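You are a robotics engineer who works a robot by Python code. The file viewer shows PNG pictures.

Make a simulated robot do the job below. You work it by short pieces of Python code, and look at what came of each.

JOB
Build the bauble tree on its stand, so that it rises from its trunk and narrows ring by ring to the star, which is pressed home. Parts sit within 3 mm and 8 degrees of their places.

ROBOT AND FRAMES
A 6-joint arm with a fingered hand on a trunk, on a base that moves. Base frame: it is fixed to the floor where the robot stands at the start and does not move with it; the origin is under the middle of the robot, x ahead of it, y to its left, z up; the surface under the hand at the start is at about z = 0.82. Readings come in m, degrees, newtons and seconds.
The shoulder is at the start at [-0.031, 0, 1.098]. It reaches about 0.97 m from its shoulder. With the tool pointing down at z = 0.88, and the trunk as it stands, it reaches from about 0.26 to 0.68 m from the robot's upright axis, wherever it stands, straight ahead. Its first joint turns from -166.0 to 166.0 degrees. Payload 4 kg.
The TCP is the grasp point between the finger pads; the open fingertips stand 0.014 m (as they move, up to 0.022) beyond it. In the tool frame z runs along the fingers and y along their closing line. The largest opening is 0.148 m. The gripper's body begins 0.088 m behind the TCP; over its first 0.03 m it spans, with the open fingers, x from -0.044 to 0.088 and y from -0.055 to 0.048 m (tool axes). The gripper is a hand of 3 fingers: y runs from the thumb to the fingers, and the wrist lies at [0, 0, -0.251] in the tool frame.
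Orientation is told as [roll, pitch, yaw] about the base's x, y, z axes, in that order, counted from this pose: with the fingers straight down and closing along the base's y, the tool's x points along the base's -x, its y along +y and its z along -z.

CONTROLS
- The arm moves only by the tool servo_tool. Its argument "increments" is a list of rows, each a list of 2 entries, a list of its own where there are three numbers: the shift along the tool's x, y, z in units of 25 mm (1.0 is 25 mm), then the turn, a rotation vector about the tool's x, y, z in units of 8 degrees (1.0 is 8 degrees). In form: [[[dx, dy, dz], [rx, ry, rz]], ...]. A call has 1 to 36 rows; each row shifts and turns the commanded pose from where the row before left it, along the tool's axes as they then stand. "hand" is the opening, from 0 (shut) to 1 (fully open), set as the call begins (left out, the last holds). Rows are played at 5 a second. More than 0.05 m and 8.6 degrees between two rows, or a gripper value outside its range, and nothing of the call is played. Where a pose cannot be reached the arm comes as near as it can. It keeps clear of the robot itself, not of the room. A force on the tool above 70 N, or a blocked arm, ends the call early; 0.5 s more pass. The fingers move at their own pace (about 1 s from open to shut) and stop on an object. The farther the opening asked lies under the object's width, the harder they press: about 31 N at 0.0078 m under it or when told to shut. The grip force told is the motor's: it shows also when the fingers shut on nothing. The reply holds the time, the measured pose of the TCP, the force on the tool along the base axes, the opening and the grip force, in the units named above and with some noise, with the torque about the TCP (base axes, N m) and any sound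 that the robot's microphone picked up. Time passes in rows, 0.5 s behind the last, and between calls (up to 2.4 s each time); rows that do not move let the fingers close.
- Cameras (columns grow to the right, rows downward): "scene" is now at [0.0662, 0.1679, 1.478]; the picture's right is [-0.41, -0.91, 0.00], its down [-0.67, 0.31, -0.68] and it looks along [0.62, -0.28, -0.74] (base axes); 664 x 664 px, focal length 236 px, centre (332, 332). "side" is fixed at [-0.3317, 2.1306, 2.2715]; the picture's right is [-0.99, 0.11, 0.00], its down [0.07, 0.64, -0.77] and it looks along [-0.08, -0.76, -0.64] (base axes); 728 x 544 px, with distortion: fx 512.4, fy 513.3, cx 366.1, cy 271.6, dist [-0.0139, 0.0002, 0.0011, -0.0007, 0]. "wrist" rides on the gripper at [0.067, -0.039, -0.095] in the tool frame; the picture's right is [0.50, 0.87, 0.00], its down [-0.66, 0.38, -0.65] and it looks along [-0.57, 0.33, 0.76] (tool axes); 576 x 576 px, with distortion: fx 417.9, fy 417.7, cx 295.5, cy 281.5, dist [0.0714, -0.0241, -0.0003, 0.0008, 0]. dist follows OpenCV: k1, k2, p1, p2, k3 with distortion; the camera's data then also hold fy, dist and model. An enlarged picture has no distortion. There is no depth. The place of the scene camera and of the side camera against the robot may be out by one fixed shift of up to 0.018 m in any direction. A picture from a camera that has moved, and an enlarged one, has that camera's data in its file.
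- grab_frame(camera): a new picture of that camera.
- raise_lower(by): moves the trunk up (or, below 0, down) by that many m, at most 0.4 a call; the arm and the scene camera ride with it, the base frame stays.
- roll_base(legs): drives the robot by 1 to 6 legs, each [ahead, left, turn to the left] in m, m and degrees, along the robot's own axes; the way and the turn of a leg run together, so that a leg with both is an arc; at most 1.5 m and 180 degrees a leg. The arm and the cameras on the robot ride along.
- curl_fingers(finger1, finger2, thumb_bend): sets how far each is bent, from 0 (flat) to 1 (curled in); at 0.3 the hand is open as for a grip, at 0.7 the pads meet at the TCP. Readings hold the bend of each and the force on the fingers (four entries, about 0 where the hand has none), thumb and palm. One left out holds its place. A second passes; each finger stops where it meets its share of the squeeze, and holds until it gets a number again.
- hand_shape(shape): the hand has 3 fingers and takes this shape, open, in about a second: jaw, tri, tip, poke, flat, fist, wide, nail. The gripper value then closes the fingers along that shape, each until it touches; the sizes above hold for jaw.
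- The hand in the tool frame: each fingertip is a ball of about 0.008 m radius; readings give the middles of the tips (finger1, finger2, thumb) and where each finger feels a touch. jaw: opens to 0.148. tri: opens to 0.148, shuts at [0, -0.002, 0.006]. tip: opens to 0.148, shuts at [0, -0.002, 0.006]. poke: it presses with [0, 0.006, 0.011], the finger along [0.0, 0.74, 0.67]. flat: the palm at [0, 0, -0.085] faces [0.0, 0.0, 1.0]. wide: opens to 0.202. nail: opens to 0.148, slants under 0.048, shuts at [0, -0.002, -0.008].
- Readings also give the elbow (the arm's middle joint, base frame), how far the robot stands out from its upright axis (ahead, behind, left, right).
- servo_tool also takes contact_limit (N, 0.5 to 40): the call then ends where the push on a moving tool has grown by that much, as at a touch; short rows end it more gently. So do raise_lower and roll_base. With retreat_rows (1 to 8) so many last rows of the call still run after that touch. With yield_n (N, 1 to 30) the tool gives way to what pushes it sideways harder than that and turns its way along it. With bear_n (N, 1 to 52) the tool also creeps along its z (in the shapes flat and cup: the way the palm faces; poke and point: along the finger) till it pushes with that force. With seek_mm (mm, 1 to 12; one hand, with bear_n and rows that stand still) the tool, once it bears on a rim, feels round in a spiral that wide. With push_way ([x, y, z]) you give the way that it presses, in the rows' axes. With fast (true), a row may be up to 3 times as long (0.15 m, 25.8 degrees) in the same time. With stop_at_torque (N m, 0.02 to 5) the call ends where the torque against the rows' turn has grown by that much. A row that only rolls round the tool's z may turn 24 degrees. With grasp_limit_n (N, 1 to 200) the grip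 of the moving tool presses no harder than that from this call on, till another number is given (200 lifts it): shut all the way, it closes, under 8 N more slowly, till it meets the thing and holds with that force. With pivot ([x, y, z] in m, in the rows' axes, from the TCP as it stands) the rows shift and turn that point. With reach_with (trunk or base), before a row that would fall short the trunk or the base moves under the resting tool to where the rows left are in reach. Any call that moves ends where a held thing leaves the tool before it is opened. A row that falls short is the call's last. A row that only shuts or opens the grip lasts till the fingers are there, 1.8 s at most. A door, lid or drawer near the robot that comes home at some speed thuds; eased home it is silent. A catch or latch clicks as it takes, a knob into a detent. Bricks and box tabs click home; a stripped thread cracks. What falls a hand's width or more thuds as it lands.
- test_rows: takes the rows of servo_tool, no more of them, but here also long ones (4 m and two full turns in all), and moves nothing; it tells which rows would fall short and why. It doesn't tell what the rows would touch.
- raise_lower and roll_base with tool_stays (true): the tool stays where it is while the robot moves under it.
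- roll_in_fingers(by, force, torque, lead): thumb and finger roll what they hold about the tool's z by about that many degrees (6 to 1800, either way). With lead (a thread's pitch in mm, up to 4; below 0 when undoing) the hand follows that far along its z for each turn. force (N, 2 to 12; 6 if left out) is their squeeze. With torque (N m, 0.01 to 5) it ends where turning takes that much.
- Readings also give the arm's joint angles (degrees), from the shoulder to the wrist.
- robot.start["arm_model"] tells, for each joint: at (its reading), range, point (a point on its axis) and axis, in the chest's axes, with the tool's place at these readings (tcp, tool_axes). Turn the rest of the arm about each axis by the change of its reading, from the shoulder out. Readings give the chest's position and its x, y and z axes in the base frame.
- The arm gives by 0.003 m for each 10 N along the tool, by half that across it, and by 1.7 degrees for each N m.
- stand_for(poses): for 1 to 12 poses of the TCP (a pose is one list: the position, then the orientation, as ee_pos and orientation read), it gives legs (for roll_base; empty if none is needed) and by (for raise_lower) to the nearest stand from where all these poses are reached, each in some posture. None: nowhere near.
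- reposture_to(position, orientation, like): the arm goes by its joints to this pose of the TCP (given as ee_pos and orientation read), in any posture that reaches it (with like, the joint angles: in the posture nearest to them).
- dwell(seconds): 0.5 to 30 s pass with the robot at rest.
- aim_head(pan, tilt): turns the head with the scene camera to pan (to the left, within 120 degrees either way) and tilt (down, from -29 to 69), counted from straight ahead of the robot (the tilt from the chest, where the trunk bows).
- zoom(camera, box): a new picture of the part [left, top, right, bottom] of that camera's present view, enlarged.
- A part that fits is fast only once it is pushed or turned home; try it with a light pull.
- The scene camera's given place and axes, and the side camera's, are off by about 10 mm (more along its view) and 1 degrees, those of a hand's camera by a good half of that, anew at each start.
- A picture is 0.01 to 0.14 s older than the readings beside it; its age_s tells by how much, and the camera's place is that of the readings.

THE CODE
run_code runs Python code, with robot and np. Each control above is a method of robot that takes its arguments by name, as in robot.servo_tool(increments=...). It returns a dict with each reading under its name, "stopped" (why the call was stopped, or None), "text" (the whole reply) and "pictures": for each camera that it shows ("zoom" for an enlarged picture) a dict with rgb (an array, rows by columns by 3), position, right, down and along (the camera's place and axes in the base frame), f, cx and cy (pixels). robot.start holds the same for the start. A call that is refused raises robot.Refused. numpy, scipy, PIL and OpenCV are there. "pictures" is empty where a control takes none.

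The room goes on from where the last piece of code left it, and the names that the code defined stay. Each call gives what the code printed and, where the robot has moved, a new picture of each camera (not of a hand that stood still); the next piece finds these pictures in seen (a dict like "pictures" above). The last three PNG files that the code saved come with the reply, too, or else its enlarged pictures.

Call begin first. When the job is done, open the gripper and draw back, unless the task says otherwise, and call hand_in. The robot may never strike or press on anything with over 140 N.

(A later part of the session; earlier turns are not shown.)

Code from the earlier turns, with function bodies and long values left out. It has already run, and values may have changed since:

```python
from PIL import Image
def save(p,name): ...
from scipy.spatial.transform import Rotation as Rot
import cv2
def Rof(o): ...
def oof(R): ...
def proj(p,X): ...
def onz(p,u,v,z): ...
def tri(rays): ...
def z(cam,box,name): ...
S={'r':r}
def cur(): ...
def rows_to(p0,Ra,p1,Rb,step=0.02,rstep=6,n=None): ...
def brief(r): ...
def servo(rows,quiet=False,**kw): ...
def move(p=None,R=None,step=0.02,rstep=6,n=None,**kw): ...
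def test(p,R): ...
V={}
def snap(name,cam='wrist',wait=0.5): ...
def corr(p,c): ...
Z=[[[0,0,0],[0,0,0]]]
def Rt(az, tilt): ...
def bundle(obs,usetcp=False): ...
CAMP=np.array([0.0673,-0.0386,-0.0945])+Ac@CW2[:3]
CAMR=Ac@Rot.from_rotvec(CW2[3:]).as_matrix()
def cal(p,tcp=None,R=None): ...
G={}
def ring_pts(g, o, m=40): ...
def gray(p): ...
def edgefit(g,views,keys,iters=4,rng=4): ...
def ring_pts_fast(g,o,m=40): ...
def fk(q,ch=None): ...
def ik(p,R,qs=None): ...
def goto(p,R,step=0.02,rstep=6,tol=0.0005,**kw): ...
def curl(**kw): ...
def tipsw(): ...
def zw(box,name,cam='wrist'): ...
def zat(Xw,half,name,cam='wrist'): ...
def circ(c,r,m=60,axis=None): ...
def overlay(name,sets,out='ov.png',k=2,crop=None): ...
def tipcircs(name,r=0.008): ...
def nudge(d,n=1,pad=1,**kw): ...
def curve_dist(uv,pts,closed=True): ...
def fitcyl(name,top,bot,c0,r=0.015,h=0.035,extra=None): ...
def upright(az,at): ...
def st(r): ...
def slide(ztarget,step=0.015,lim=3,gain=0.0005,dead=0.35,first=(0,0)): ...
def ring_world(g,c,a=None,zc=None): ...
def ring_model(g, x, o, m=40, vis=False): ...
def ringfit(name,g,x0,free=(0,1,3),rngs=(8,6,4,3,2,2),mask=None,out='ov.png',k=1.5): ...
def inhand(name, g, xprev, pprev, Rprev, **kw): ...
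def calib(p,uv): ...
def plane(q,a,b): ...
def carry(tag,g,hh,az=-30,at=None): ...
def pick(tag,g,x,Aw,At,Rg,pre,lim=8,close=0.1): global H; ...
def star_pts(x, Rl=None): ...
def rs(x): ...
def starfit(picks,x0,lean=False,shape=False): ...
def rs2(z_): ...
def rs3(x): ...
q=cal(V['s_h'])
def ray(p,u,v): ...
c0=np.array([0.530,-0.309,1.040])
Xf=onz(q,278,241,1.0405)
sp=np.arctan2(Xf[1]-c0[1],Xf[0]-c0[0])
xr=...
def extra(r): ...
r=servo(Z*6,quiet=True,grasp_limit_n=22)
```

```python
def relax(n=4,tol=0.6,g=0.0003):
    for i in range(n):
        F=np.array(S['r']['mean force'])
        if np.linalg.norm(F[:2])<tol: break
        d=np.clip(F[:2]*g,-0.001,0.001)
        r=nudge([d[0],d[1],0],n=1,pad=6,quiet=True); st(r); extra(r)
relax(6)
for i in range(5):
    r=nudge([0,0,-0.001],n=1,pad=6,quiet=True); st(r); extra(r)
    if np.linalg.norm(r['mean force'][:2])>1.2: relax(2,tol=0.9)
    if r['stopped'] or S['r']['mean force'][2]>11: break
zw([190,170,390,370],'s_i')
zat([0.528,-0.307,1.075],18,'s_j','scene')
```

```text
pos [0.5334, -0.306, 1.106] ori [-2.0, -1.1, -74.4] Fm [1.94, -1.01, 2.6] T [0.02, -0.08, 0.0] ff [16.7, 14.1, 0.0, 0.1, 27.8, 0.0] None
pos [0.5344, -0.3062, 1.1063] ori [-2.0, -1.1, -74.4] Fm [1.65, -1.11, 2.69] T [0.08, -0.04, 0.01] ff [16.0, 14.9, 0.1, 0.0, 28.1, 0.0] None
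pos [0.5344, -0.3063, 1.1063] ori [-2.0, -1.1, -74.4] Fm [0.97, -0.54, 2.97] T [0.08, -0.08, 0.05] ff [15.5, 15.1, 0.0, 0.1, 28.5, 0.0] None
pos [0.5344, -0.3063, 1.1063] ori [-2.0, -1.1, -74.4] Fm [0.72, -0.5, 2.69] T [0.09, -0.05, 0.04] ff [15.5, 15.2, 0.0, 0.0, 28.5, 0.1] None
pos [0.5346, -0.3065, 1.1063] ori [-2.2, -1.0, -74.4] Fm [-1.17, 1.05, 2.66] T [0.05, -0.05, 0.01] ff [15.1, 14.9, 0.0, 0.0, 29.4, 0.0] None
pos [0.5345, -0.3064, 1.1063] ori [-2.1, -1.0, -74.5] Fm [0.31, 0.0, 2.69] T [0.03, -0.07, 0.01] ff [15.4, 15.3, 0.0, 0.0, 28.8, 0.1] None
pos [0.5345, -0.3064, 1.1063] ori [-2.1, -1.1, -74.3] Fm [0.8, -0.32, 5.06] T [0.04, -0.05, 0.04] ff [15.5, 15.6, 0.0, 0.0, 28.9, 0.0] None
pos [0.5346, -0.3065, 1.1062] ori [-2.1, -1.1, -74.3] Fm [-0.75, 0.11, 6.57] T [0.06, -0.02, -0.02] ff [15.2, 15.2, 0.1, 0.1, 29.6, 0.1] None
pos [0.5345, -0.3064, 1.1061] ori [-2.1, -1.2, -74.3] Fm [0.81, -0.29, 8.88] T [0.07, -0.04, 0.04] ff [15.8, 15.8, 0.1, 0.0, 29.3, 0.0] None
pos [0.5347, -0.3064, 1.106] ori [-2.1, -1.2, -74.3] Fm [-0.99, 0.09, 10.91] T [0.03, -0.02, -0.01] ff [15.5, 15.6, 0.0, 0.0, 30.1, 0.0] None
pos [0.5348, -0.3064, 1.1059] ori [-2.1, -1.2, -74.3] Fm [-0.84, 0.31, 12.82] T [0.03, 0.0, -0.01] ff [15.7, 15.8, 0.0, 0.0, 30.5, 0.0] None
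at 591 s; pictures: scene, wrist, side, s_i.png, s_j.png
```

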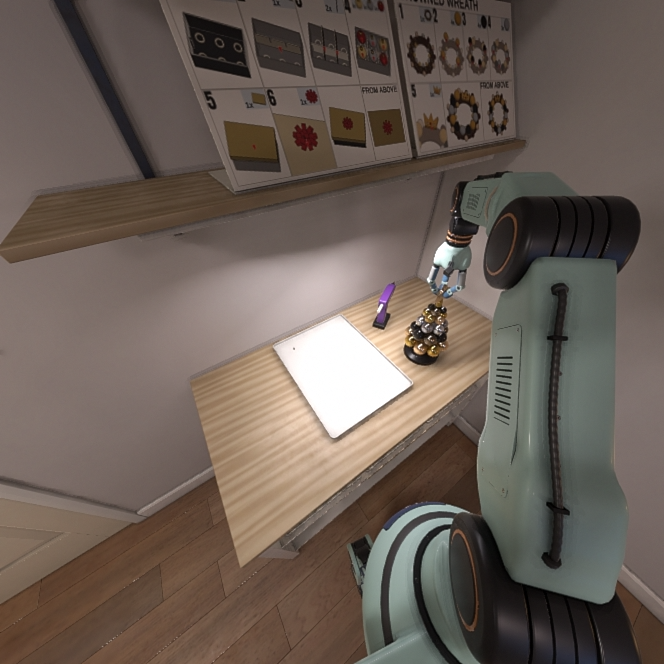

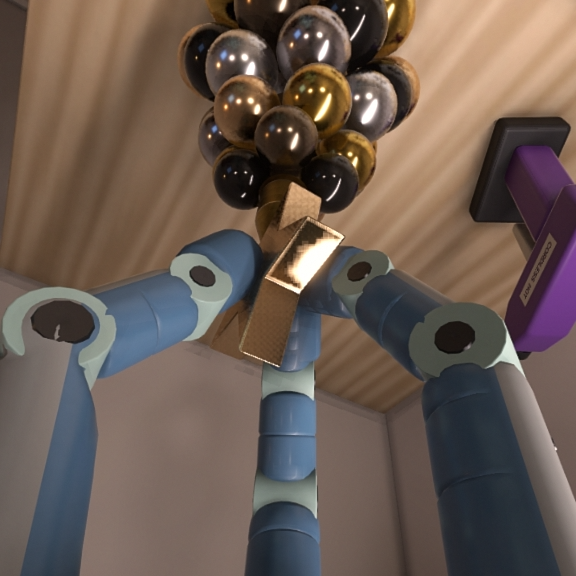

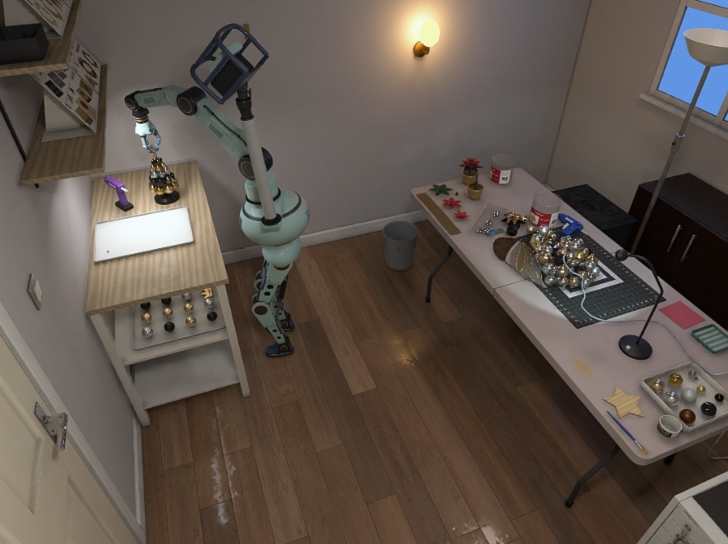

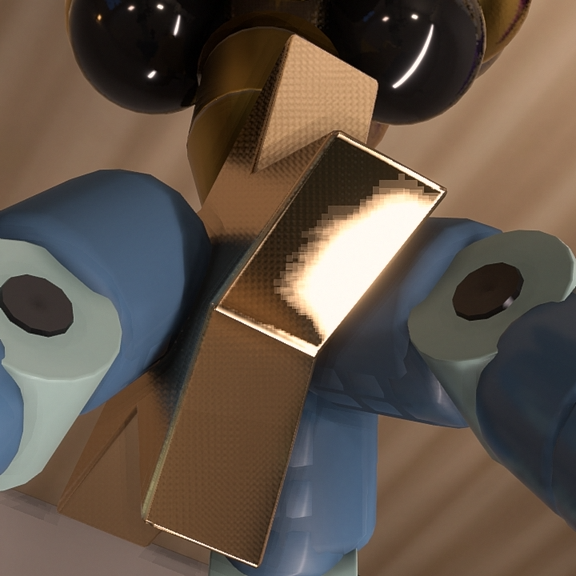

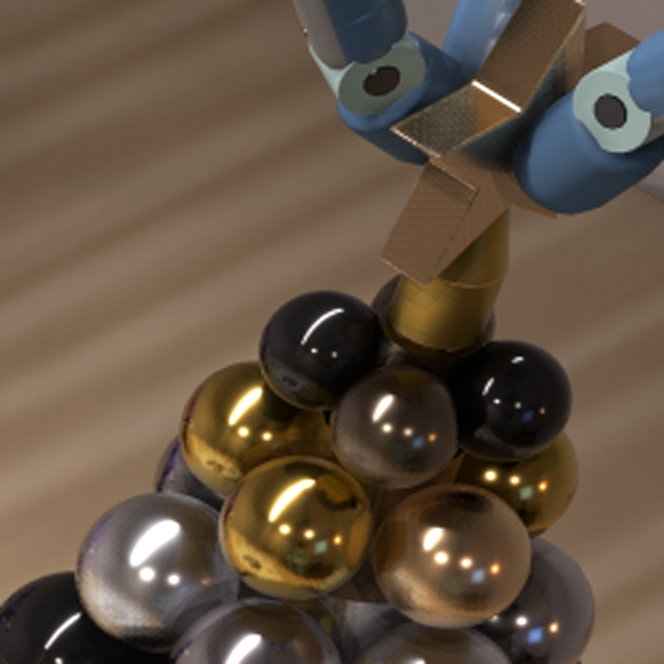

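```python
r=nudge([0,0,-0.0],n=1,pad=2,quiet=True)
r=nudge([0,0,0.004],n=4,pad=6,quiet=True); st(r); extra(r)
for i in range(8):
    if np.linalg.norm(S['r']['mean force'][:2])>1.2: relax(2,tol=0.9,g=0.0002)
    r=nudge([0,0,0.0007],n=1,pad=6,quiet=True); st(r); extra(r)
    if r['stopped'] or r['mean force'][2]<-1.6 or r['ee_pos'][2]>1.109: break
zat([0.528,-0.307,1.075],18,'s_j','scene')
```

```text
pos [0.5347, -0.3065, 1.1061] ori [-2.2, -1.1, -74.4] Fm [-1.07, 0.41, 4.48] T [0.01, -0.03, 0.01] ff [15.0, 15.4, 0.1, 0.0, 29.7, 0.0] None
pos [0.5346, -0.3065, 1.1062] ori [-2.1, -1.1, -74.5] Fm [0.19, -0.11, 2.61] T [0.03, -0.06, -0.03] ff [15.3, 15.7, 0.0, 0.0, 28.9, 0.1] None
pos [0.5346, -0.3065, 1.1062] ori [-2.1, -1.1, -74.5] Fm [0.17, -0.3, 2.76] T [0.03, -0.08, 0.03] ff [15.3, 15.5, 0.0, 0.0, 28.9, 0.1] None
pos [0.5338, -0.3086, 1.1072] ori [-2.1, -1.1, -74.5] Fm [-2.03, 0.55, -0.05] T [0.03, -0.03, -0.02] ff [14.6, 14.9, 0.0, 0.1, 29.4, 0.0] None
pos [0.5336, -0.3085, 1.1072] ori [-2.1, -1.1, -74.5] Fm [-1.58, 0.46, -0.43] T [0.02, -0.05, 0.0] ff [14.7, 15.0, 0.0, 0.1, 29.0, 0.0] None
pos [0.5336, -0.3085, 1.1072] ori [-2.1, -1.1, -74.5] Fm [-1.08, 0.31, -0.57] T [0.06, -0.07, -0.02] ff [14.8, 15.0, 0.0, 0.1, 29.1, 0.0] None
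pos [0.5335, -0.3085, 1.1073] ori [-2.1, -1.1, -74.5] Fm [-0.86, 0.72, -2.85] T [0.04, -0.07, -0.02] ff [14.7, 14.8, 0.1, 0.0, 28.5, 0.0] None
at 602 s; pictures: scene, wrist, side, s_j.png
```

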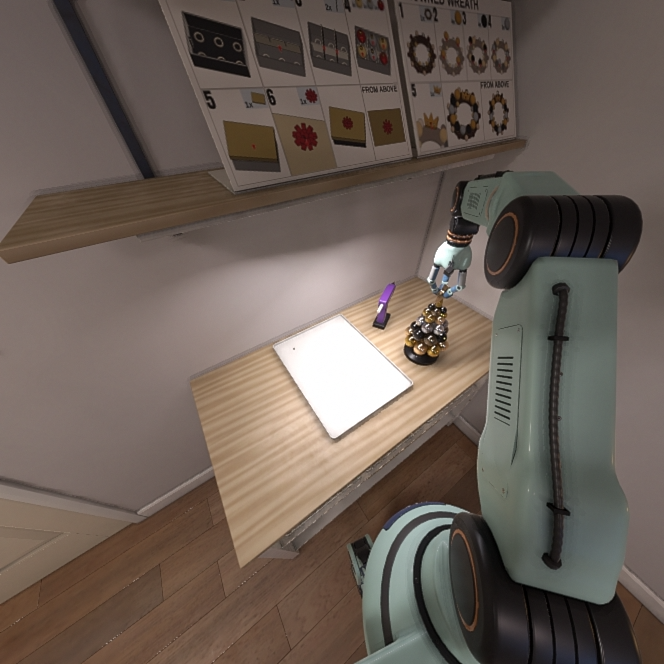

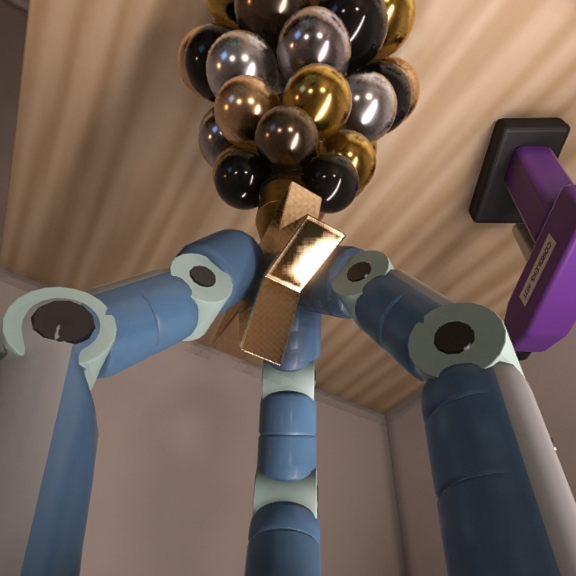

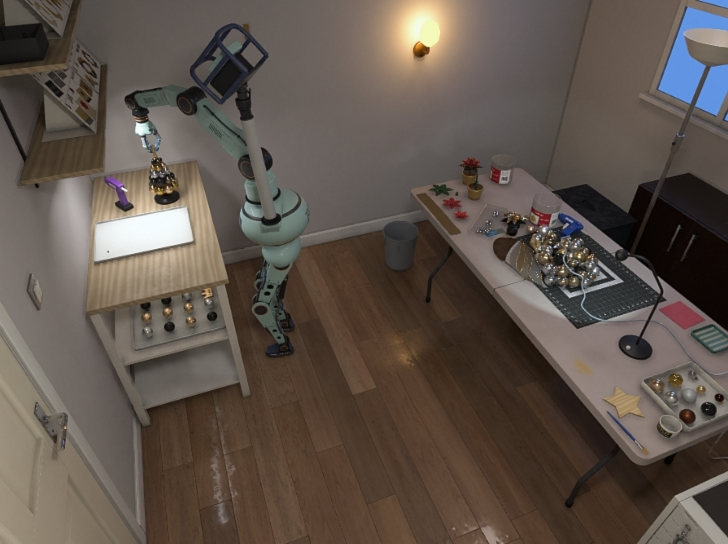

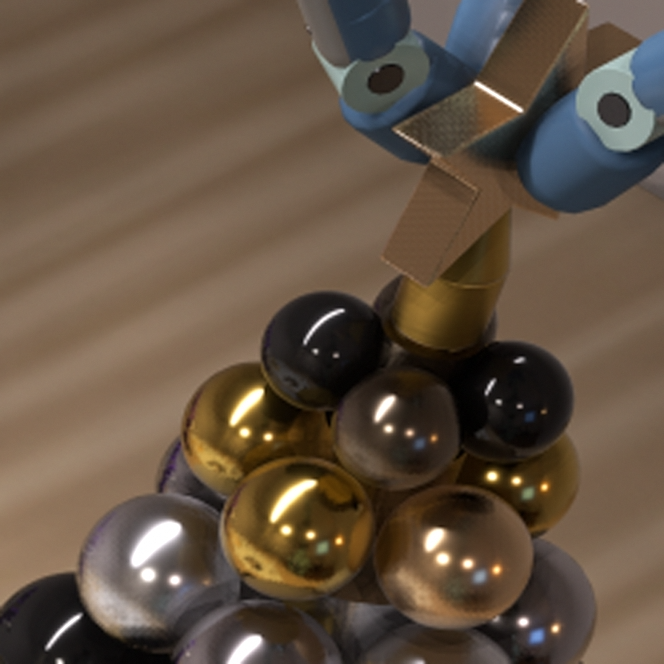

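```python
r=nudge([-0.0002,0.0001,-0.0012],n=1,pad=6,quiet=True); st(r); extra(r)
r=servo(Z*5,quiet=True,grasp_limit_n=7); st(r); extra(r)
r=servo(Z*6,quiet=True,hand=0.2); st(r); extra(r)
r=servo(Z*6,quiet=True,hand=0.45); st(r); extra(r); print(r['fingertips'])
if max(r['finger forces'])<0.6:
    r=nudge([0,0,0.055],n=8,pad=3,contact_limit=3,quiet=True); st(r); extra(r)
zat([0.528,-0.307,1.02],55,'s_j','scene')
```

```text
pos [0.5344, -0.3066, 1.1082] ori [-2.1, -1.1, -74.5] Fm [1.95, -0.16, -0.36] T [0.02, -0.11, 0.03] ff [15.5, 15.9, 0.0, 0.1, 27.5, 0.1] None
pos [0.5342, -0.3066, 1.1084] ori [-2.4, -1.2, -74.4] Fm [2.43, -0.33, 0.31] T [-0.02, 0.02, 0.05] ff [6.6, 5.5, 0.0, 0.1, 9.9, 0.0] None
pos [0.5339, -0.3064, 1.1077] ori [-2.3, -1.2, -74.4] Fm [0.7, -0.11, 0.36] T [0.02, -0.02, 0.0] ff [0.0, 0.1, 0.1, 0.1, 0.0, 0.0] None
pos [0.534, -0.3064, 1.1077] ori [-2.3, -1.2, -74.4] Fm [-0.18, -0.01, -0.04] T [0.01, 0.03, -0.02] ff [0.1, 0.0, 0.1, 0.0, 0.1, 0.1] None
[[0.0363, 0.02, 0.0062], [-0.0361, 0.0219, 0.0065], [-0.0001, -0.0413, 0.0061]]
pos [0.5342, -0.3056, 1.1599] ori [-2.3, -1.2, -74.4] Fm [-0.05, 0.2, -0.13] T [0.01, 0.02, 0.01] ff [0.1, 0.0, 0.0, 0.1, 0.1, 0.0] None
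at 612 s; pictures: scene, wrist, side, s_j.png
```

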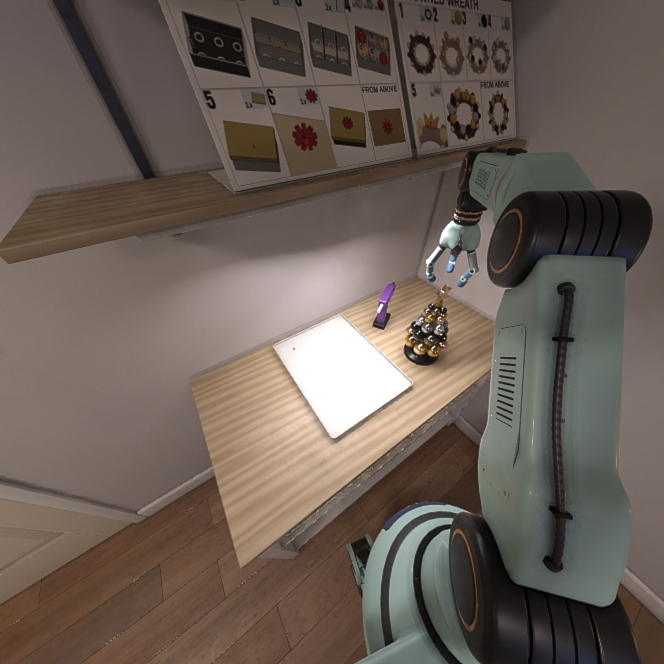

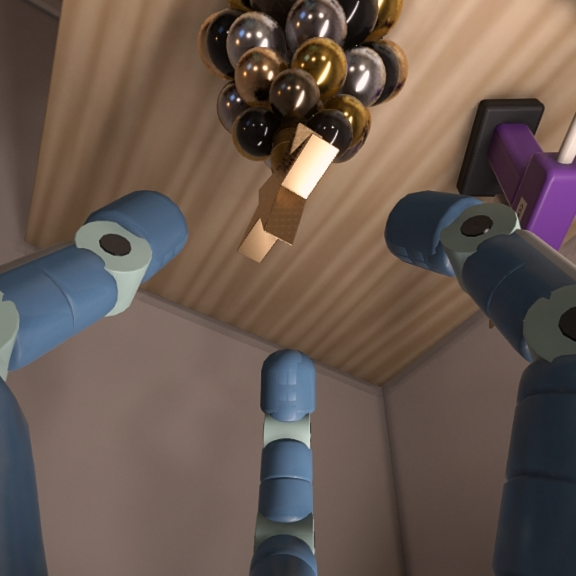

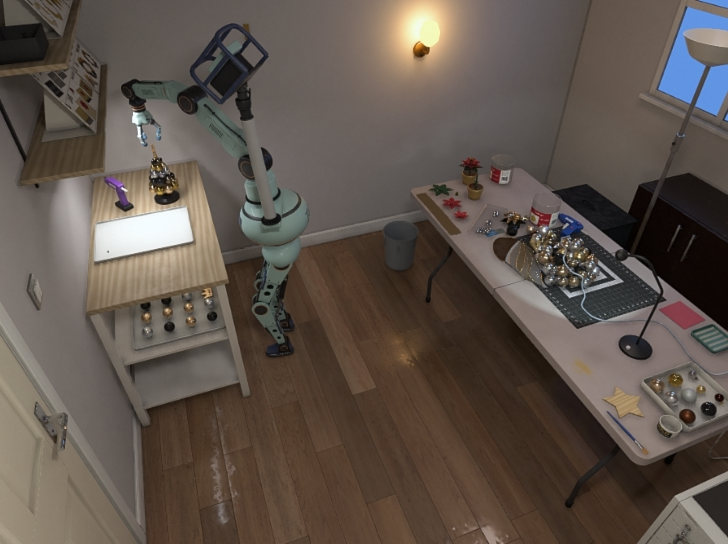

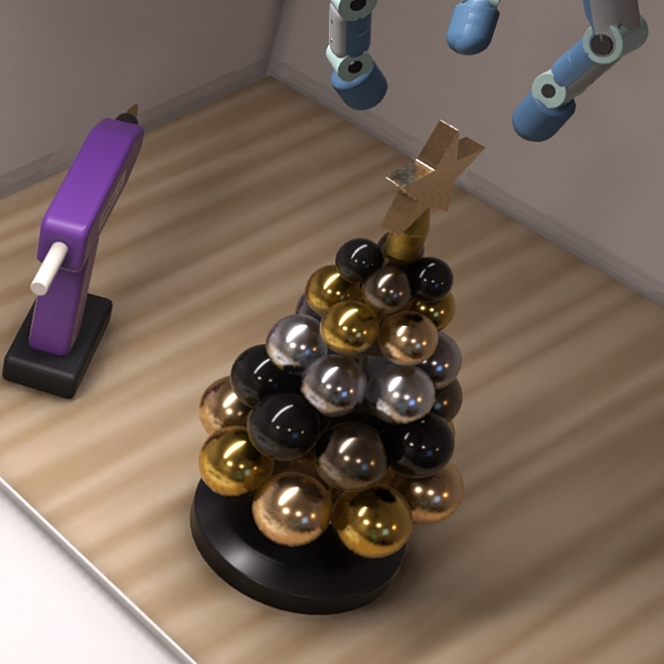

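```python
r=nudge([-0.03,0.03,0.005],n=4,pad=1,contact_limit=4,quiet=True); st(r)
r=nudge([-0.08,0.08,0.0],n=8,pad=1,contact_limit=4,quiet=True); st(r)
r=nudge([-0.02,0.02,-0.08],n=8,pad=4,contact_limit=4,quiet=True,hand=0.8); st(r)
snap('fin1')
```

```text
pos [0.5041, -0.2758, 1.1663] ori [-2.3, -1.3, -74.4] Fm None T [0.01, -0.02, 0.01] ff [0.0, 0.1, 0.0, 0.0, 0.1, 0.0] None
pos [0.4243, -0.1961, 1.1666] ori [-2.3, -1.2, -74.4] Fm None T [0.01, -0.04, 0.03] ff [0.0, 0.1, 0.1, 0.0, 0.1, 0.1] None
pos [0.4045, -0.1742, 1.0883] ori [-2.3, -1.2, -74.4] Fm [-0.08, -0.29, -0.09] T [0.0, 0.01, -0.01] ff [0.1, 0.0, 0.1, 0.0, 0.0, 0.1] None
at 624 s; pictures: scene, wrist, side, fin1.png
```

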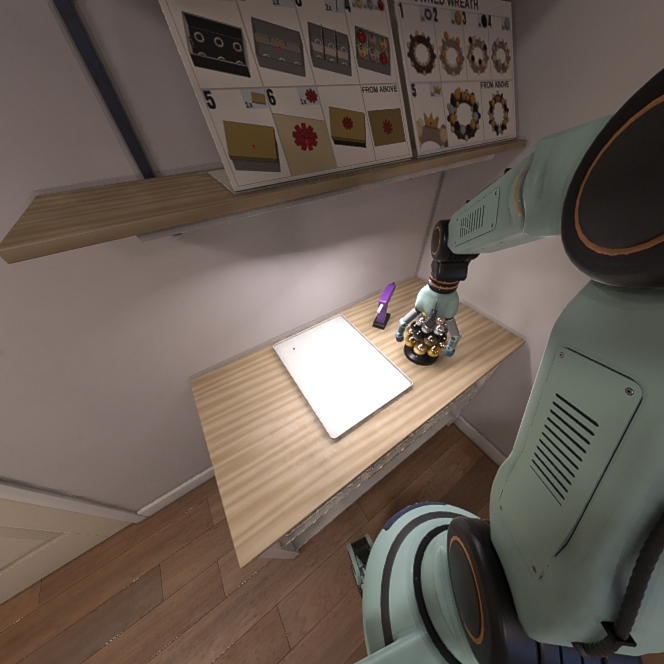

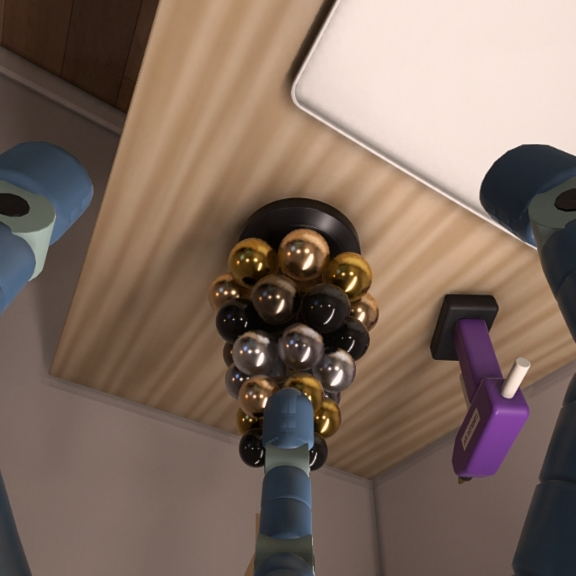

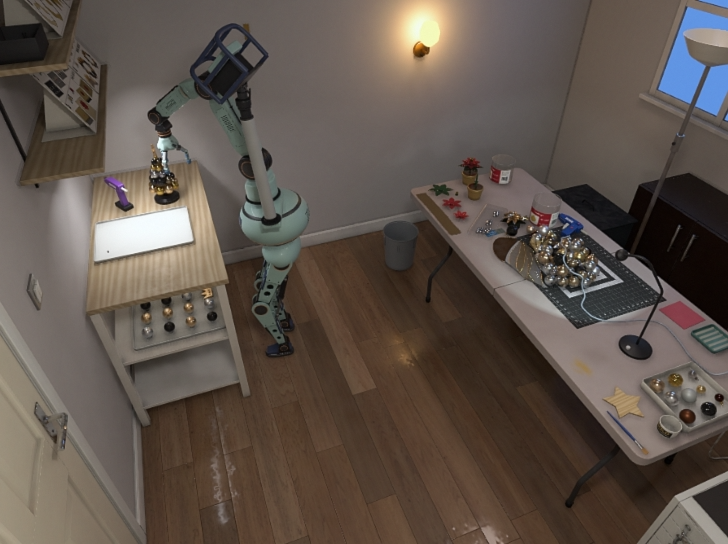

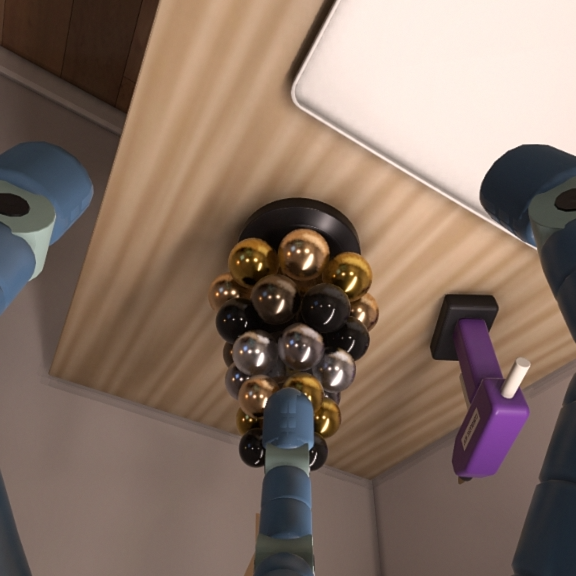

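```python
p,R=cur()
camdir=R@CAMR[:,2]; azc=np.arctan2(camdir[1],camdir[0]); print(np.degrees(azc), np.degrees(np.arcsin(camdir[2])))
ax=np.array([np.sin(azc),-np.cos(azc),0])   # pitch-up axis
R1=Rot.from_rotvec(ax*np.radians(25)).as_matrix()@R
print('cam dir',R1@CAMR[:,2],'tool z',R1[:,2])
p1=np.array([0.455,-0.13,1.04])
cp=p1+R1@CAMP; print('cam pos',cp,'az to tree',np.degrees(np.arctan2(-0.3065-cp[1],0.528-cp[0])))
print(test(p1,R1))
r=move(p1,R1,step=0.012,rstep=4,hand=1.0,contact_limit=5)
r=servo(Z*4,quiet=True)
snap('fin2')
```

```text
-47.84111840232785 -49.33225602513796
cam dir [ 0.6116 -0.6754 -0.412 ] tool z [ 0.2503 -0.3439 -0.9051]
cam pos [ 0.3783 -0.0423  1.0876] az to tree -60.47124313731803
every row is in reach
fingertips at the last pose, as now bent (base frame): [[0.475, -0.072, 1.015], [0.5, -0.176, 1.061], [0.392, -0.153, 1.023]]
t 627.5 pos [0.454, -0.1307, 1.037] ori [9.6, -23.4, -76.6] F [0.1, 0.4, -0.2] T [-0.03, -0.01, -0.01] open 0.1476 gf 0.0 stop None
   >> joints allow a turn about the tool's z of: [160.0, -180.0]
at 629 s; pictures: scene, wrist, side, fin2.png
```

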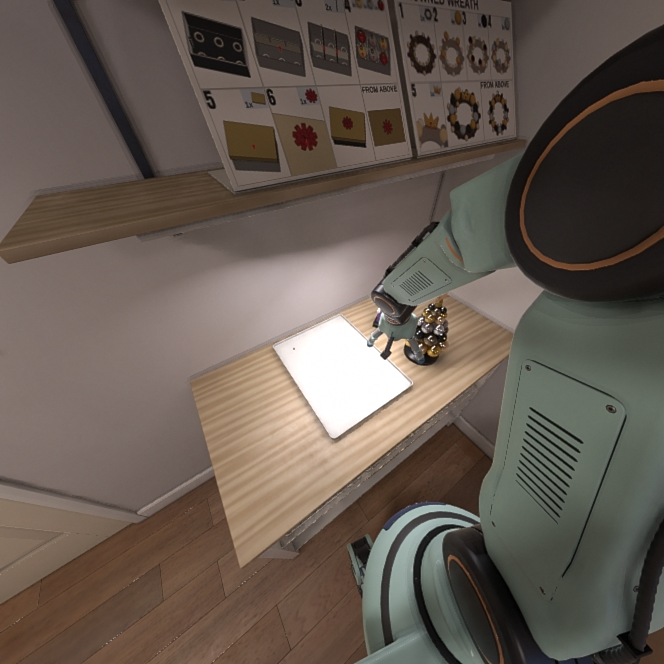

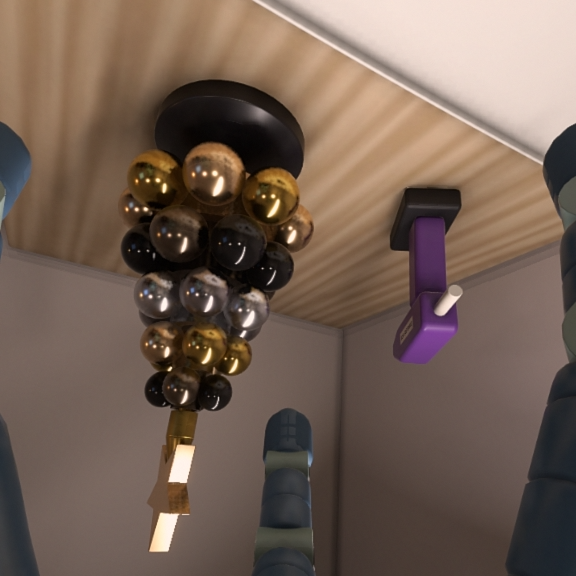

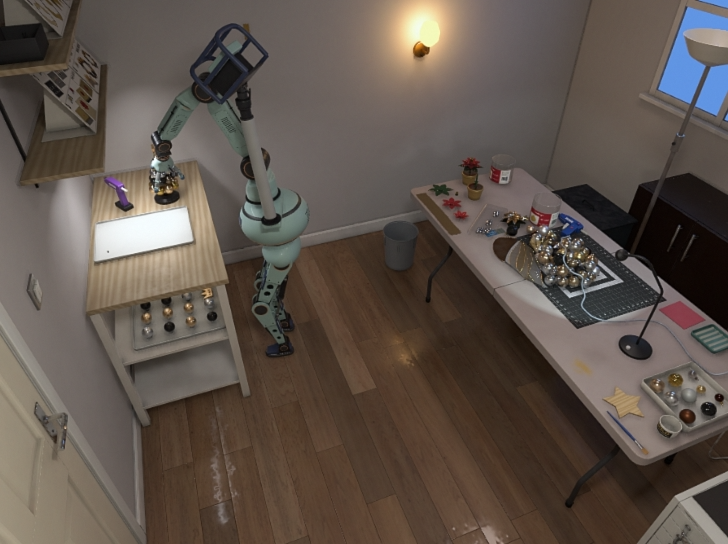

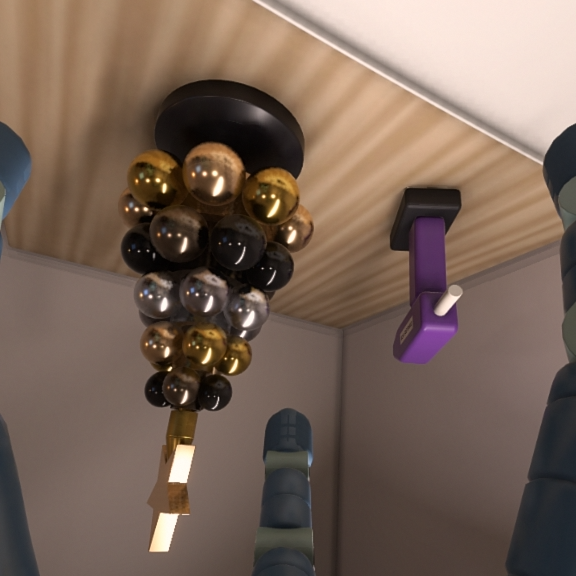

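```python
zw([90,130,330,370],'finA'); zw([100,320,280,500],'finB'); zw([150,380,220,450],'finC')
for n in ('finA','finB','finC'):
    Image.fromarray(V[n]['rgb'].astype(np.uint8)[::-1,::-1]).resize((864,864),Image.BICUBIC).save(n+'_up.png')
```

```text
at 629 s; pictures: finA_up.png, finB_up.png, finC_up.png
```

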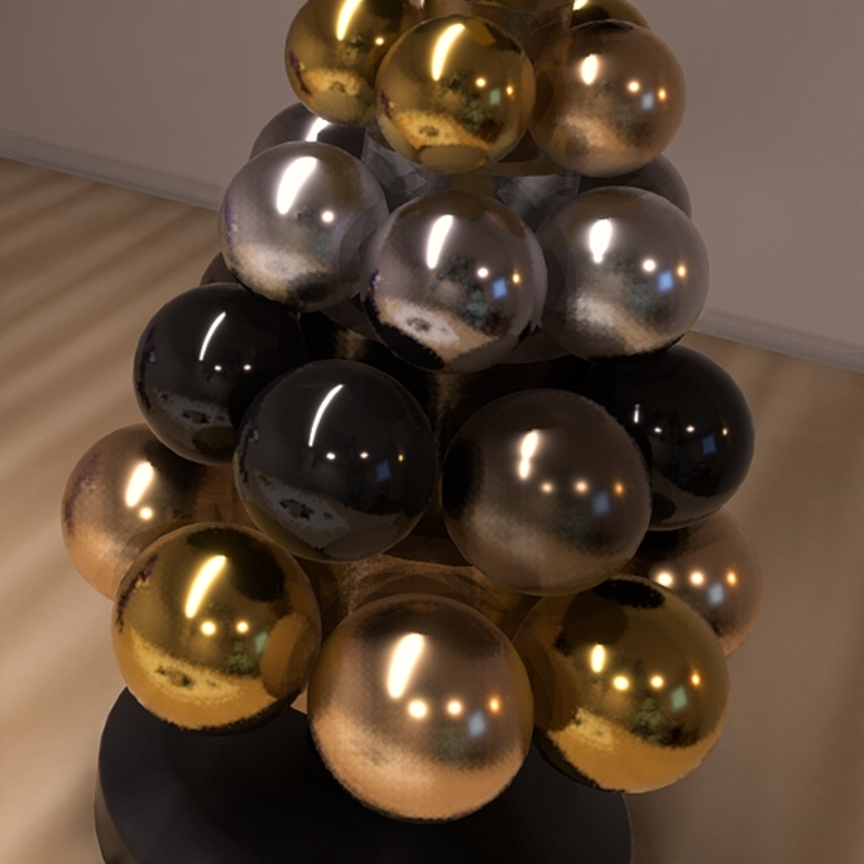

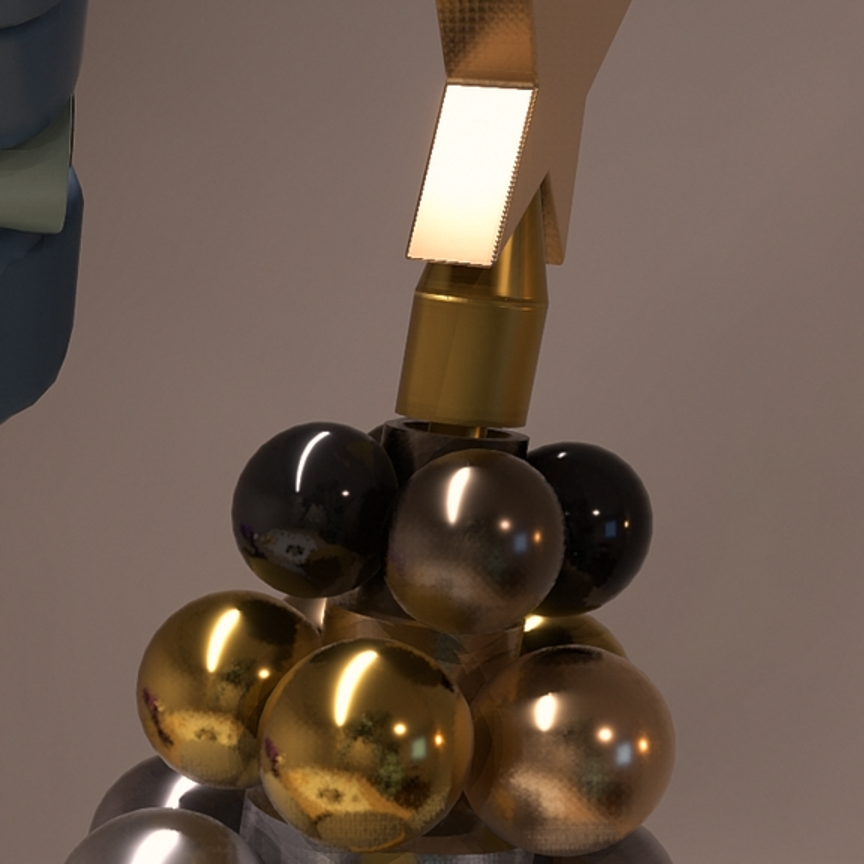

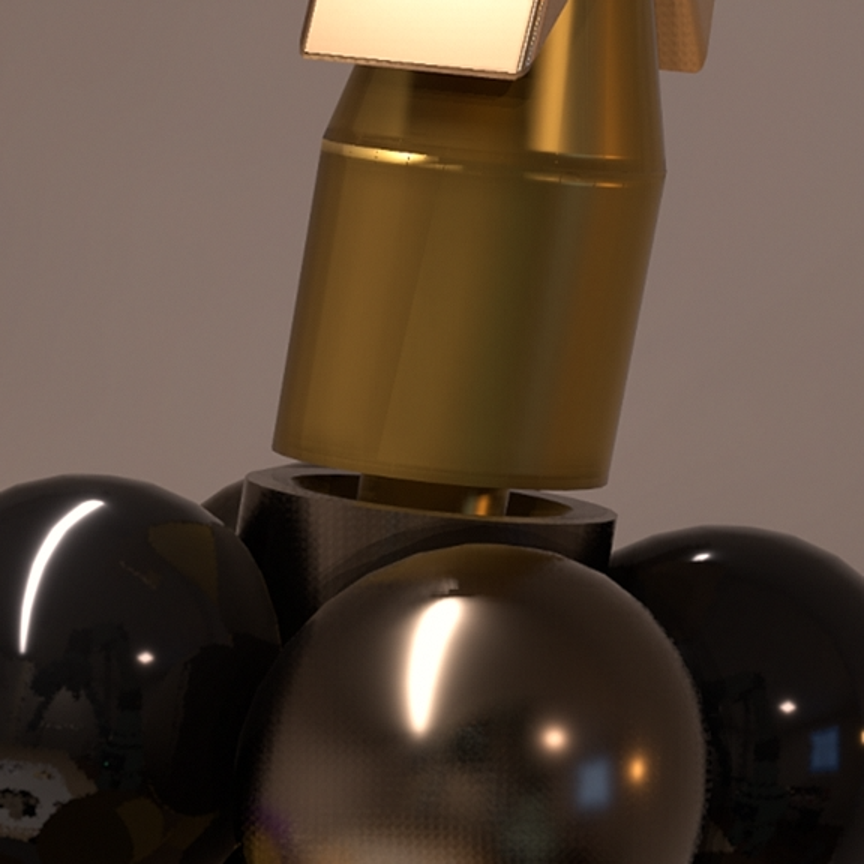

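```python
def unflip(u,v): return (575-(u+.5)/1.5+.5, 575-(v+.5)/1.5+.5)
front={'r8':('finA',(421,706),0.901),'r7':('finA',(546,492),0.944),'r6':('finA',(453,281),0.9815),'r5':('finB',(366,745),1.015),'r4':('finB',(475,541),1.0423)}
FIT={}
for k,(nm,uv,z) in front.items():
    q=cal(V[nm]); o,d=ray(q,*unflip(*uv)); c=np.array([0.528,-0.3065]); Rp=G[k]['Rp']
    # intersect ray with the ring's pitch cylinder
    A=d[:2]@d[:2];B=2*d[:2]@(o[:2]-c);C=(o[:2]-c)@(o[:2]-c)-Rp**2;t=(-B-np.sqrt(B*B-4*A*C))/(2*A);X=o+t*d
    sp=np.arctan2(X[1]-c[1],X[0]-c[0]); print(k,'ball',X,'spin',np.degrees(sp).round(1))
    def mk(u,q=q,c=c,z=z,k=k):
        return np.ones(len(u),bool)
    FIT[k]=ringfit(nm,G[k],np.r_[c,X[2],sp,0,0],free=(0,1,2,3),rngs=(7,5,4,3,2,2),out='ov_%s.png'%k)
    FIT[k+'l']=ringfit(nm,G[k],FIT[k],free=(0,1,2,3,4,5),rngs=(3,2,2),out='ov_%s.png'%k)
ims=[np.array(Image.open('ov_%s.png'%k).resize((768,768)))[::-1,::-1] for k in ('r8','r7','r6','r5')]
Image.fromarray(np.vstack([np.hstack(ims[:2]),np.hstack(ims[2:])])).save('ov_all.png')
```

```text
r8 ball [ 0.4914 -0.2627  0.8997] spin 129.9
centre [ 0.526  -0.3059  0.901 ] spin 38.0 lean [0. 0.] n 152 med 0.61
centre [ 0.5257 -0.3055  0.9009] spin 37.9 lean [0.5642 0.2605] n 143 med 0.43
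r7 ball [ 0.4868 -0.2868  0.9411] spin 154.5
centre [ 0.5245 -0.3035  0.9438] spin 48.0 lean [0. 0.] n 139 med 0.7
centre [ 0.5242 -0.3029  0.9438] spin 48.1 lean [0.6209 0.3759] n 130 med 0.51
r6 ball [ 0.5094 -0.2776  0.9795] spin 122.8
centre [ 0.5254 -0.304   0.9805] spin 0.8 lean [0. 0.] n 112 med 0.47
centre [ 0.5253 -0.3038  0.9804] spin 0.6 lean [0.3241 0.4398] n 108 med 0.26
r5 ball [ 0.519  -0.2832  1.0121] spin 111.2
centre [ 0.5256 -0.304   1.0127] spin 36.9 lean [0. 0.] n 106 med 0.44
centre [ 0.5254 -0.3037  1.0127] spin 36.6 lean [0.4421 0.3003] n 103 med 0.31
r4 ball [ 0.515  -0.2953  1.0395] spin 139.4
centre [ 0.526  -0.3044  1.0397] spin 45.1 lean [0. 0.] n 100 med 0.45
centre [ 0.526  -0.3045  1.0397] spin 45.0 lean [0.1724 0.1809] n 96 med 0.47
at 629 s; pictures: ov_r5.png, ov_r4.png, ov_all.png
```

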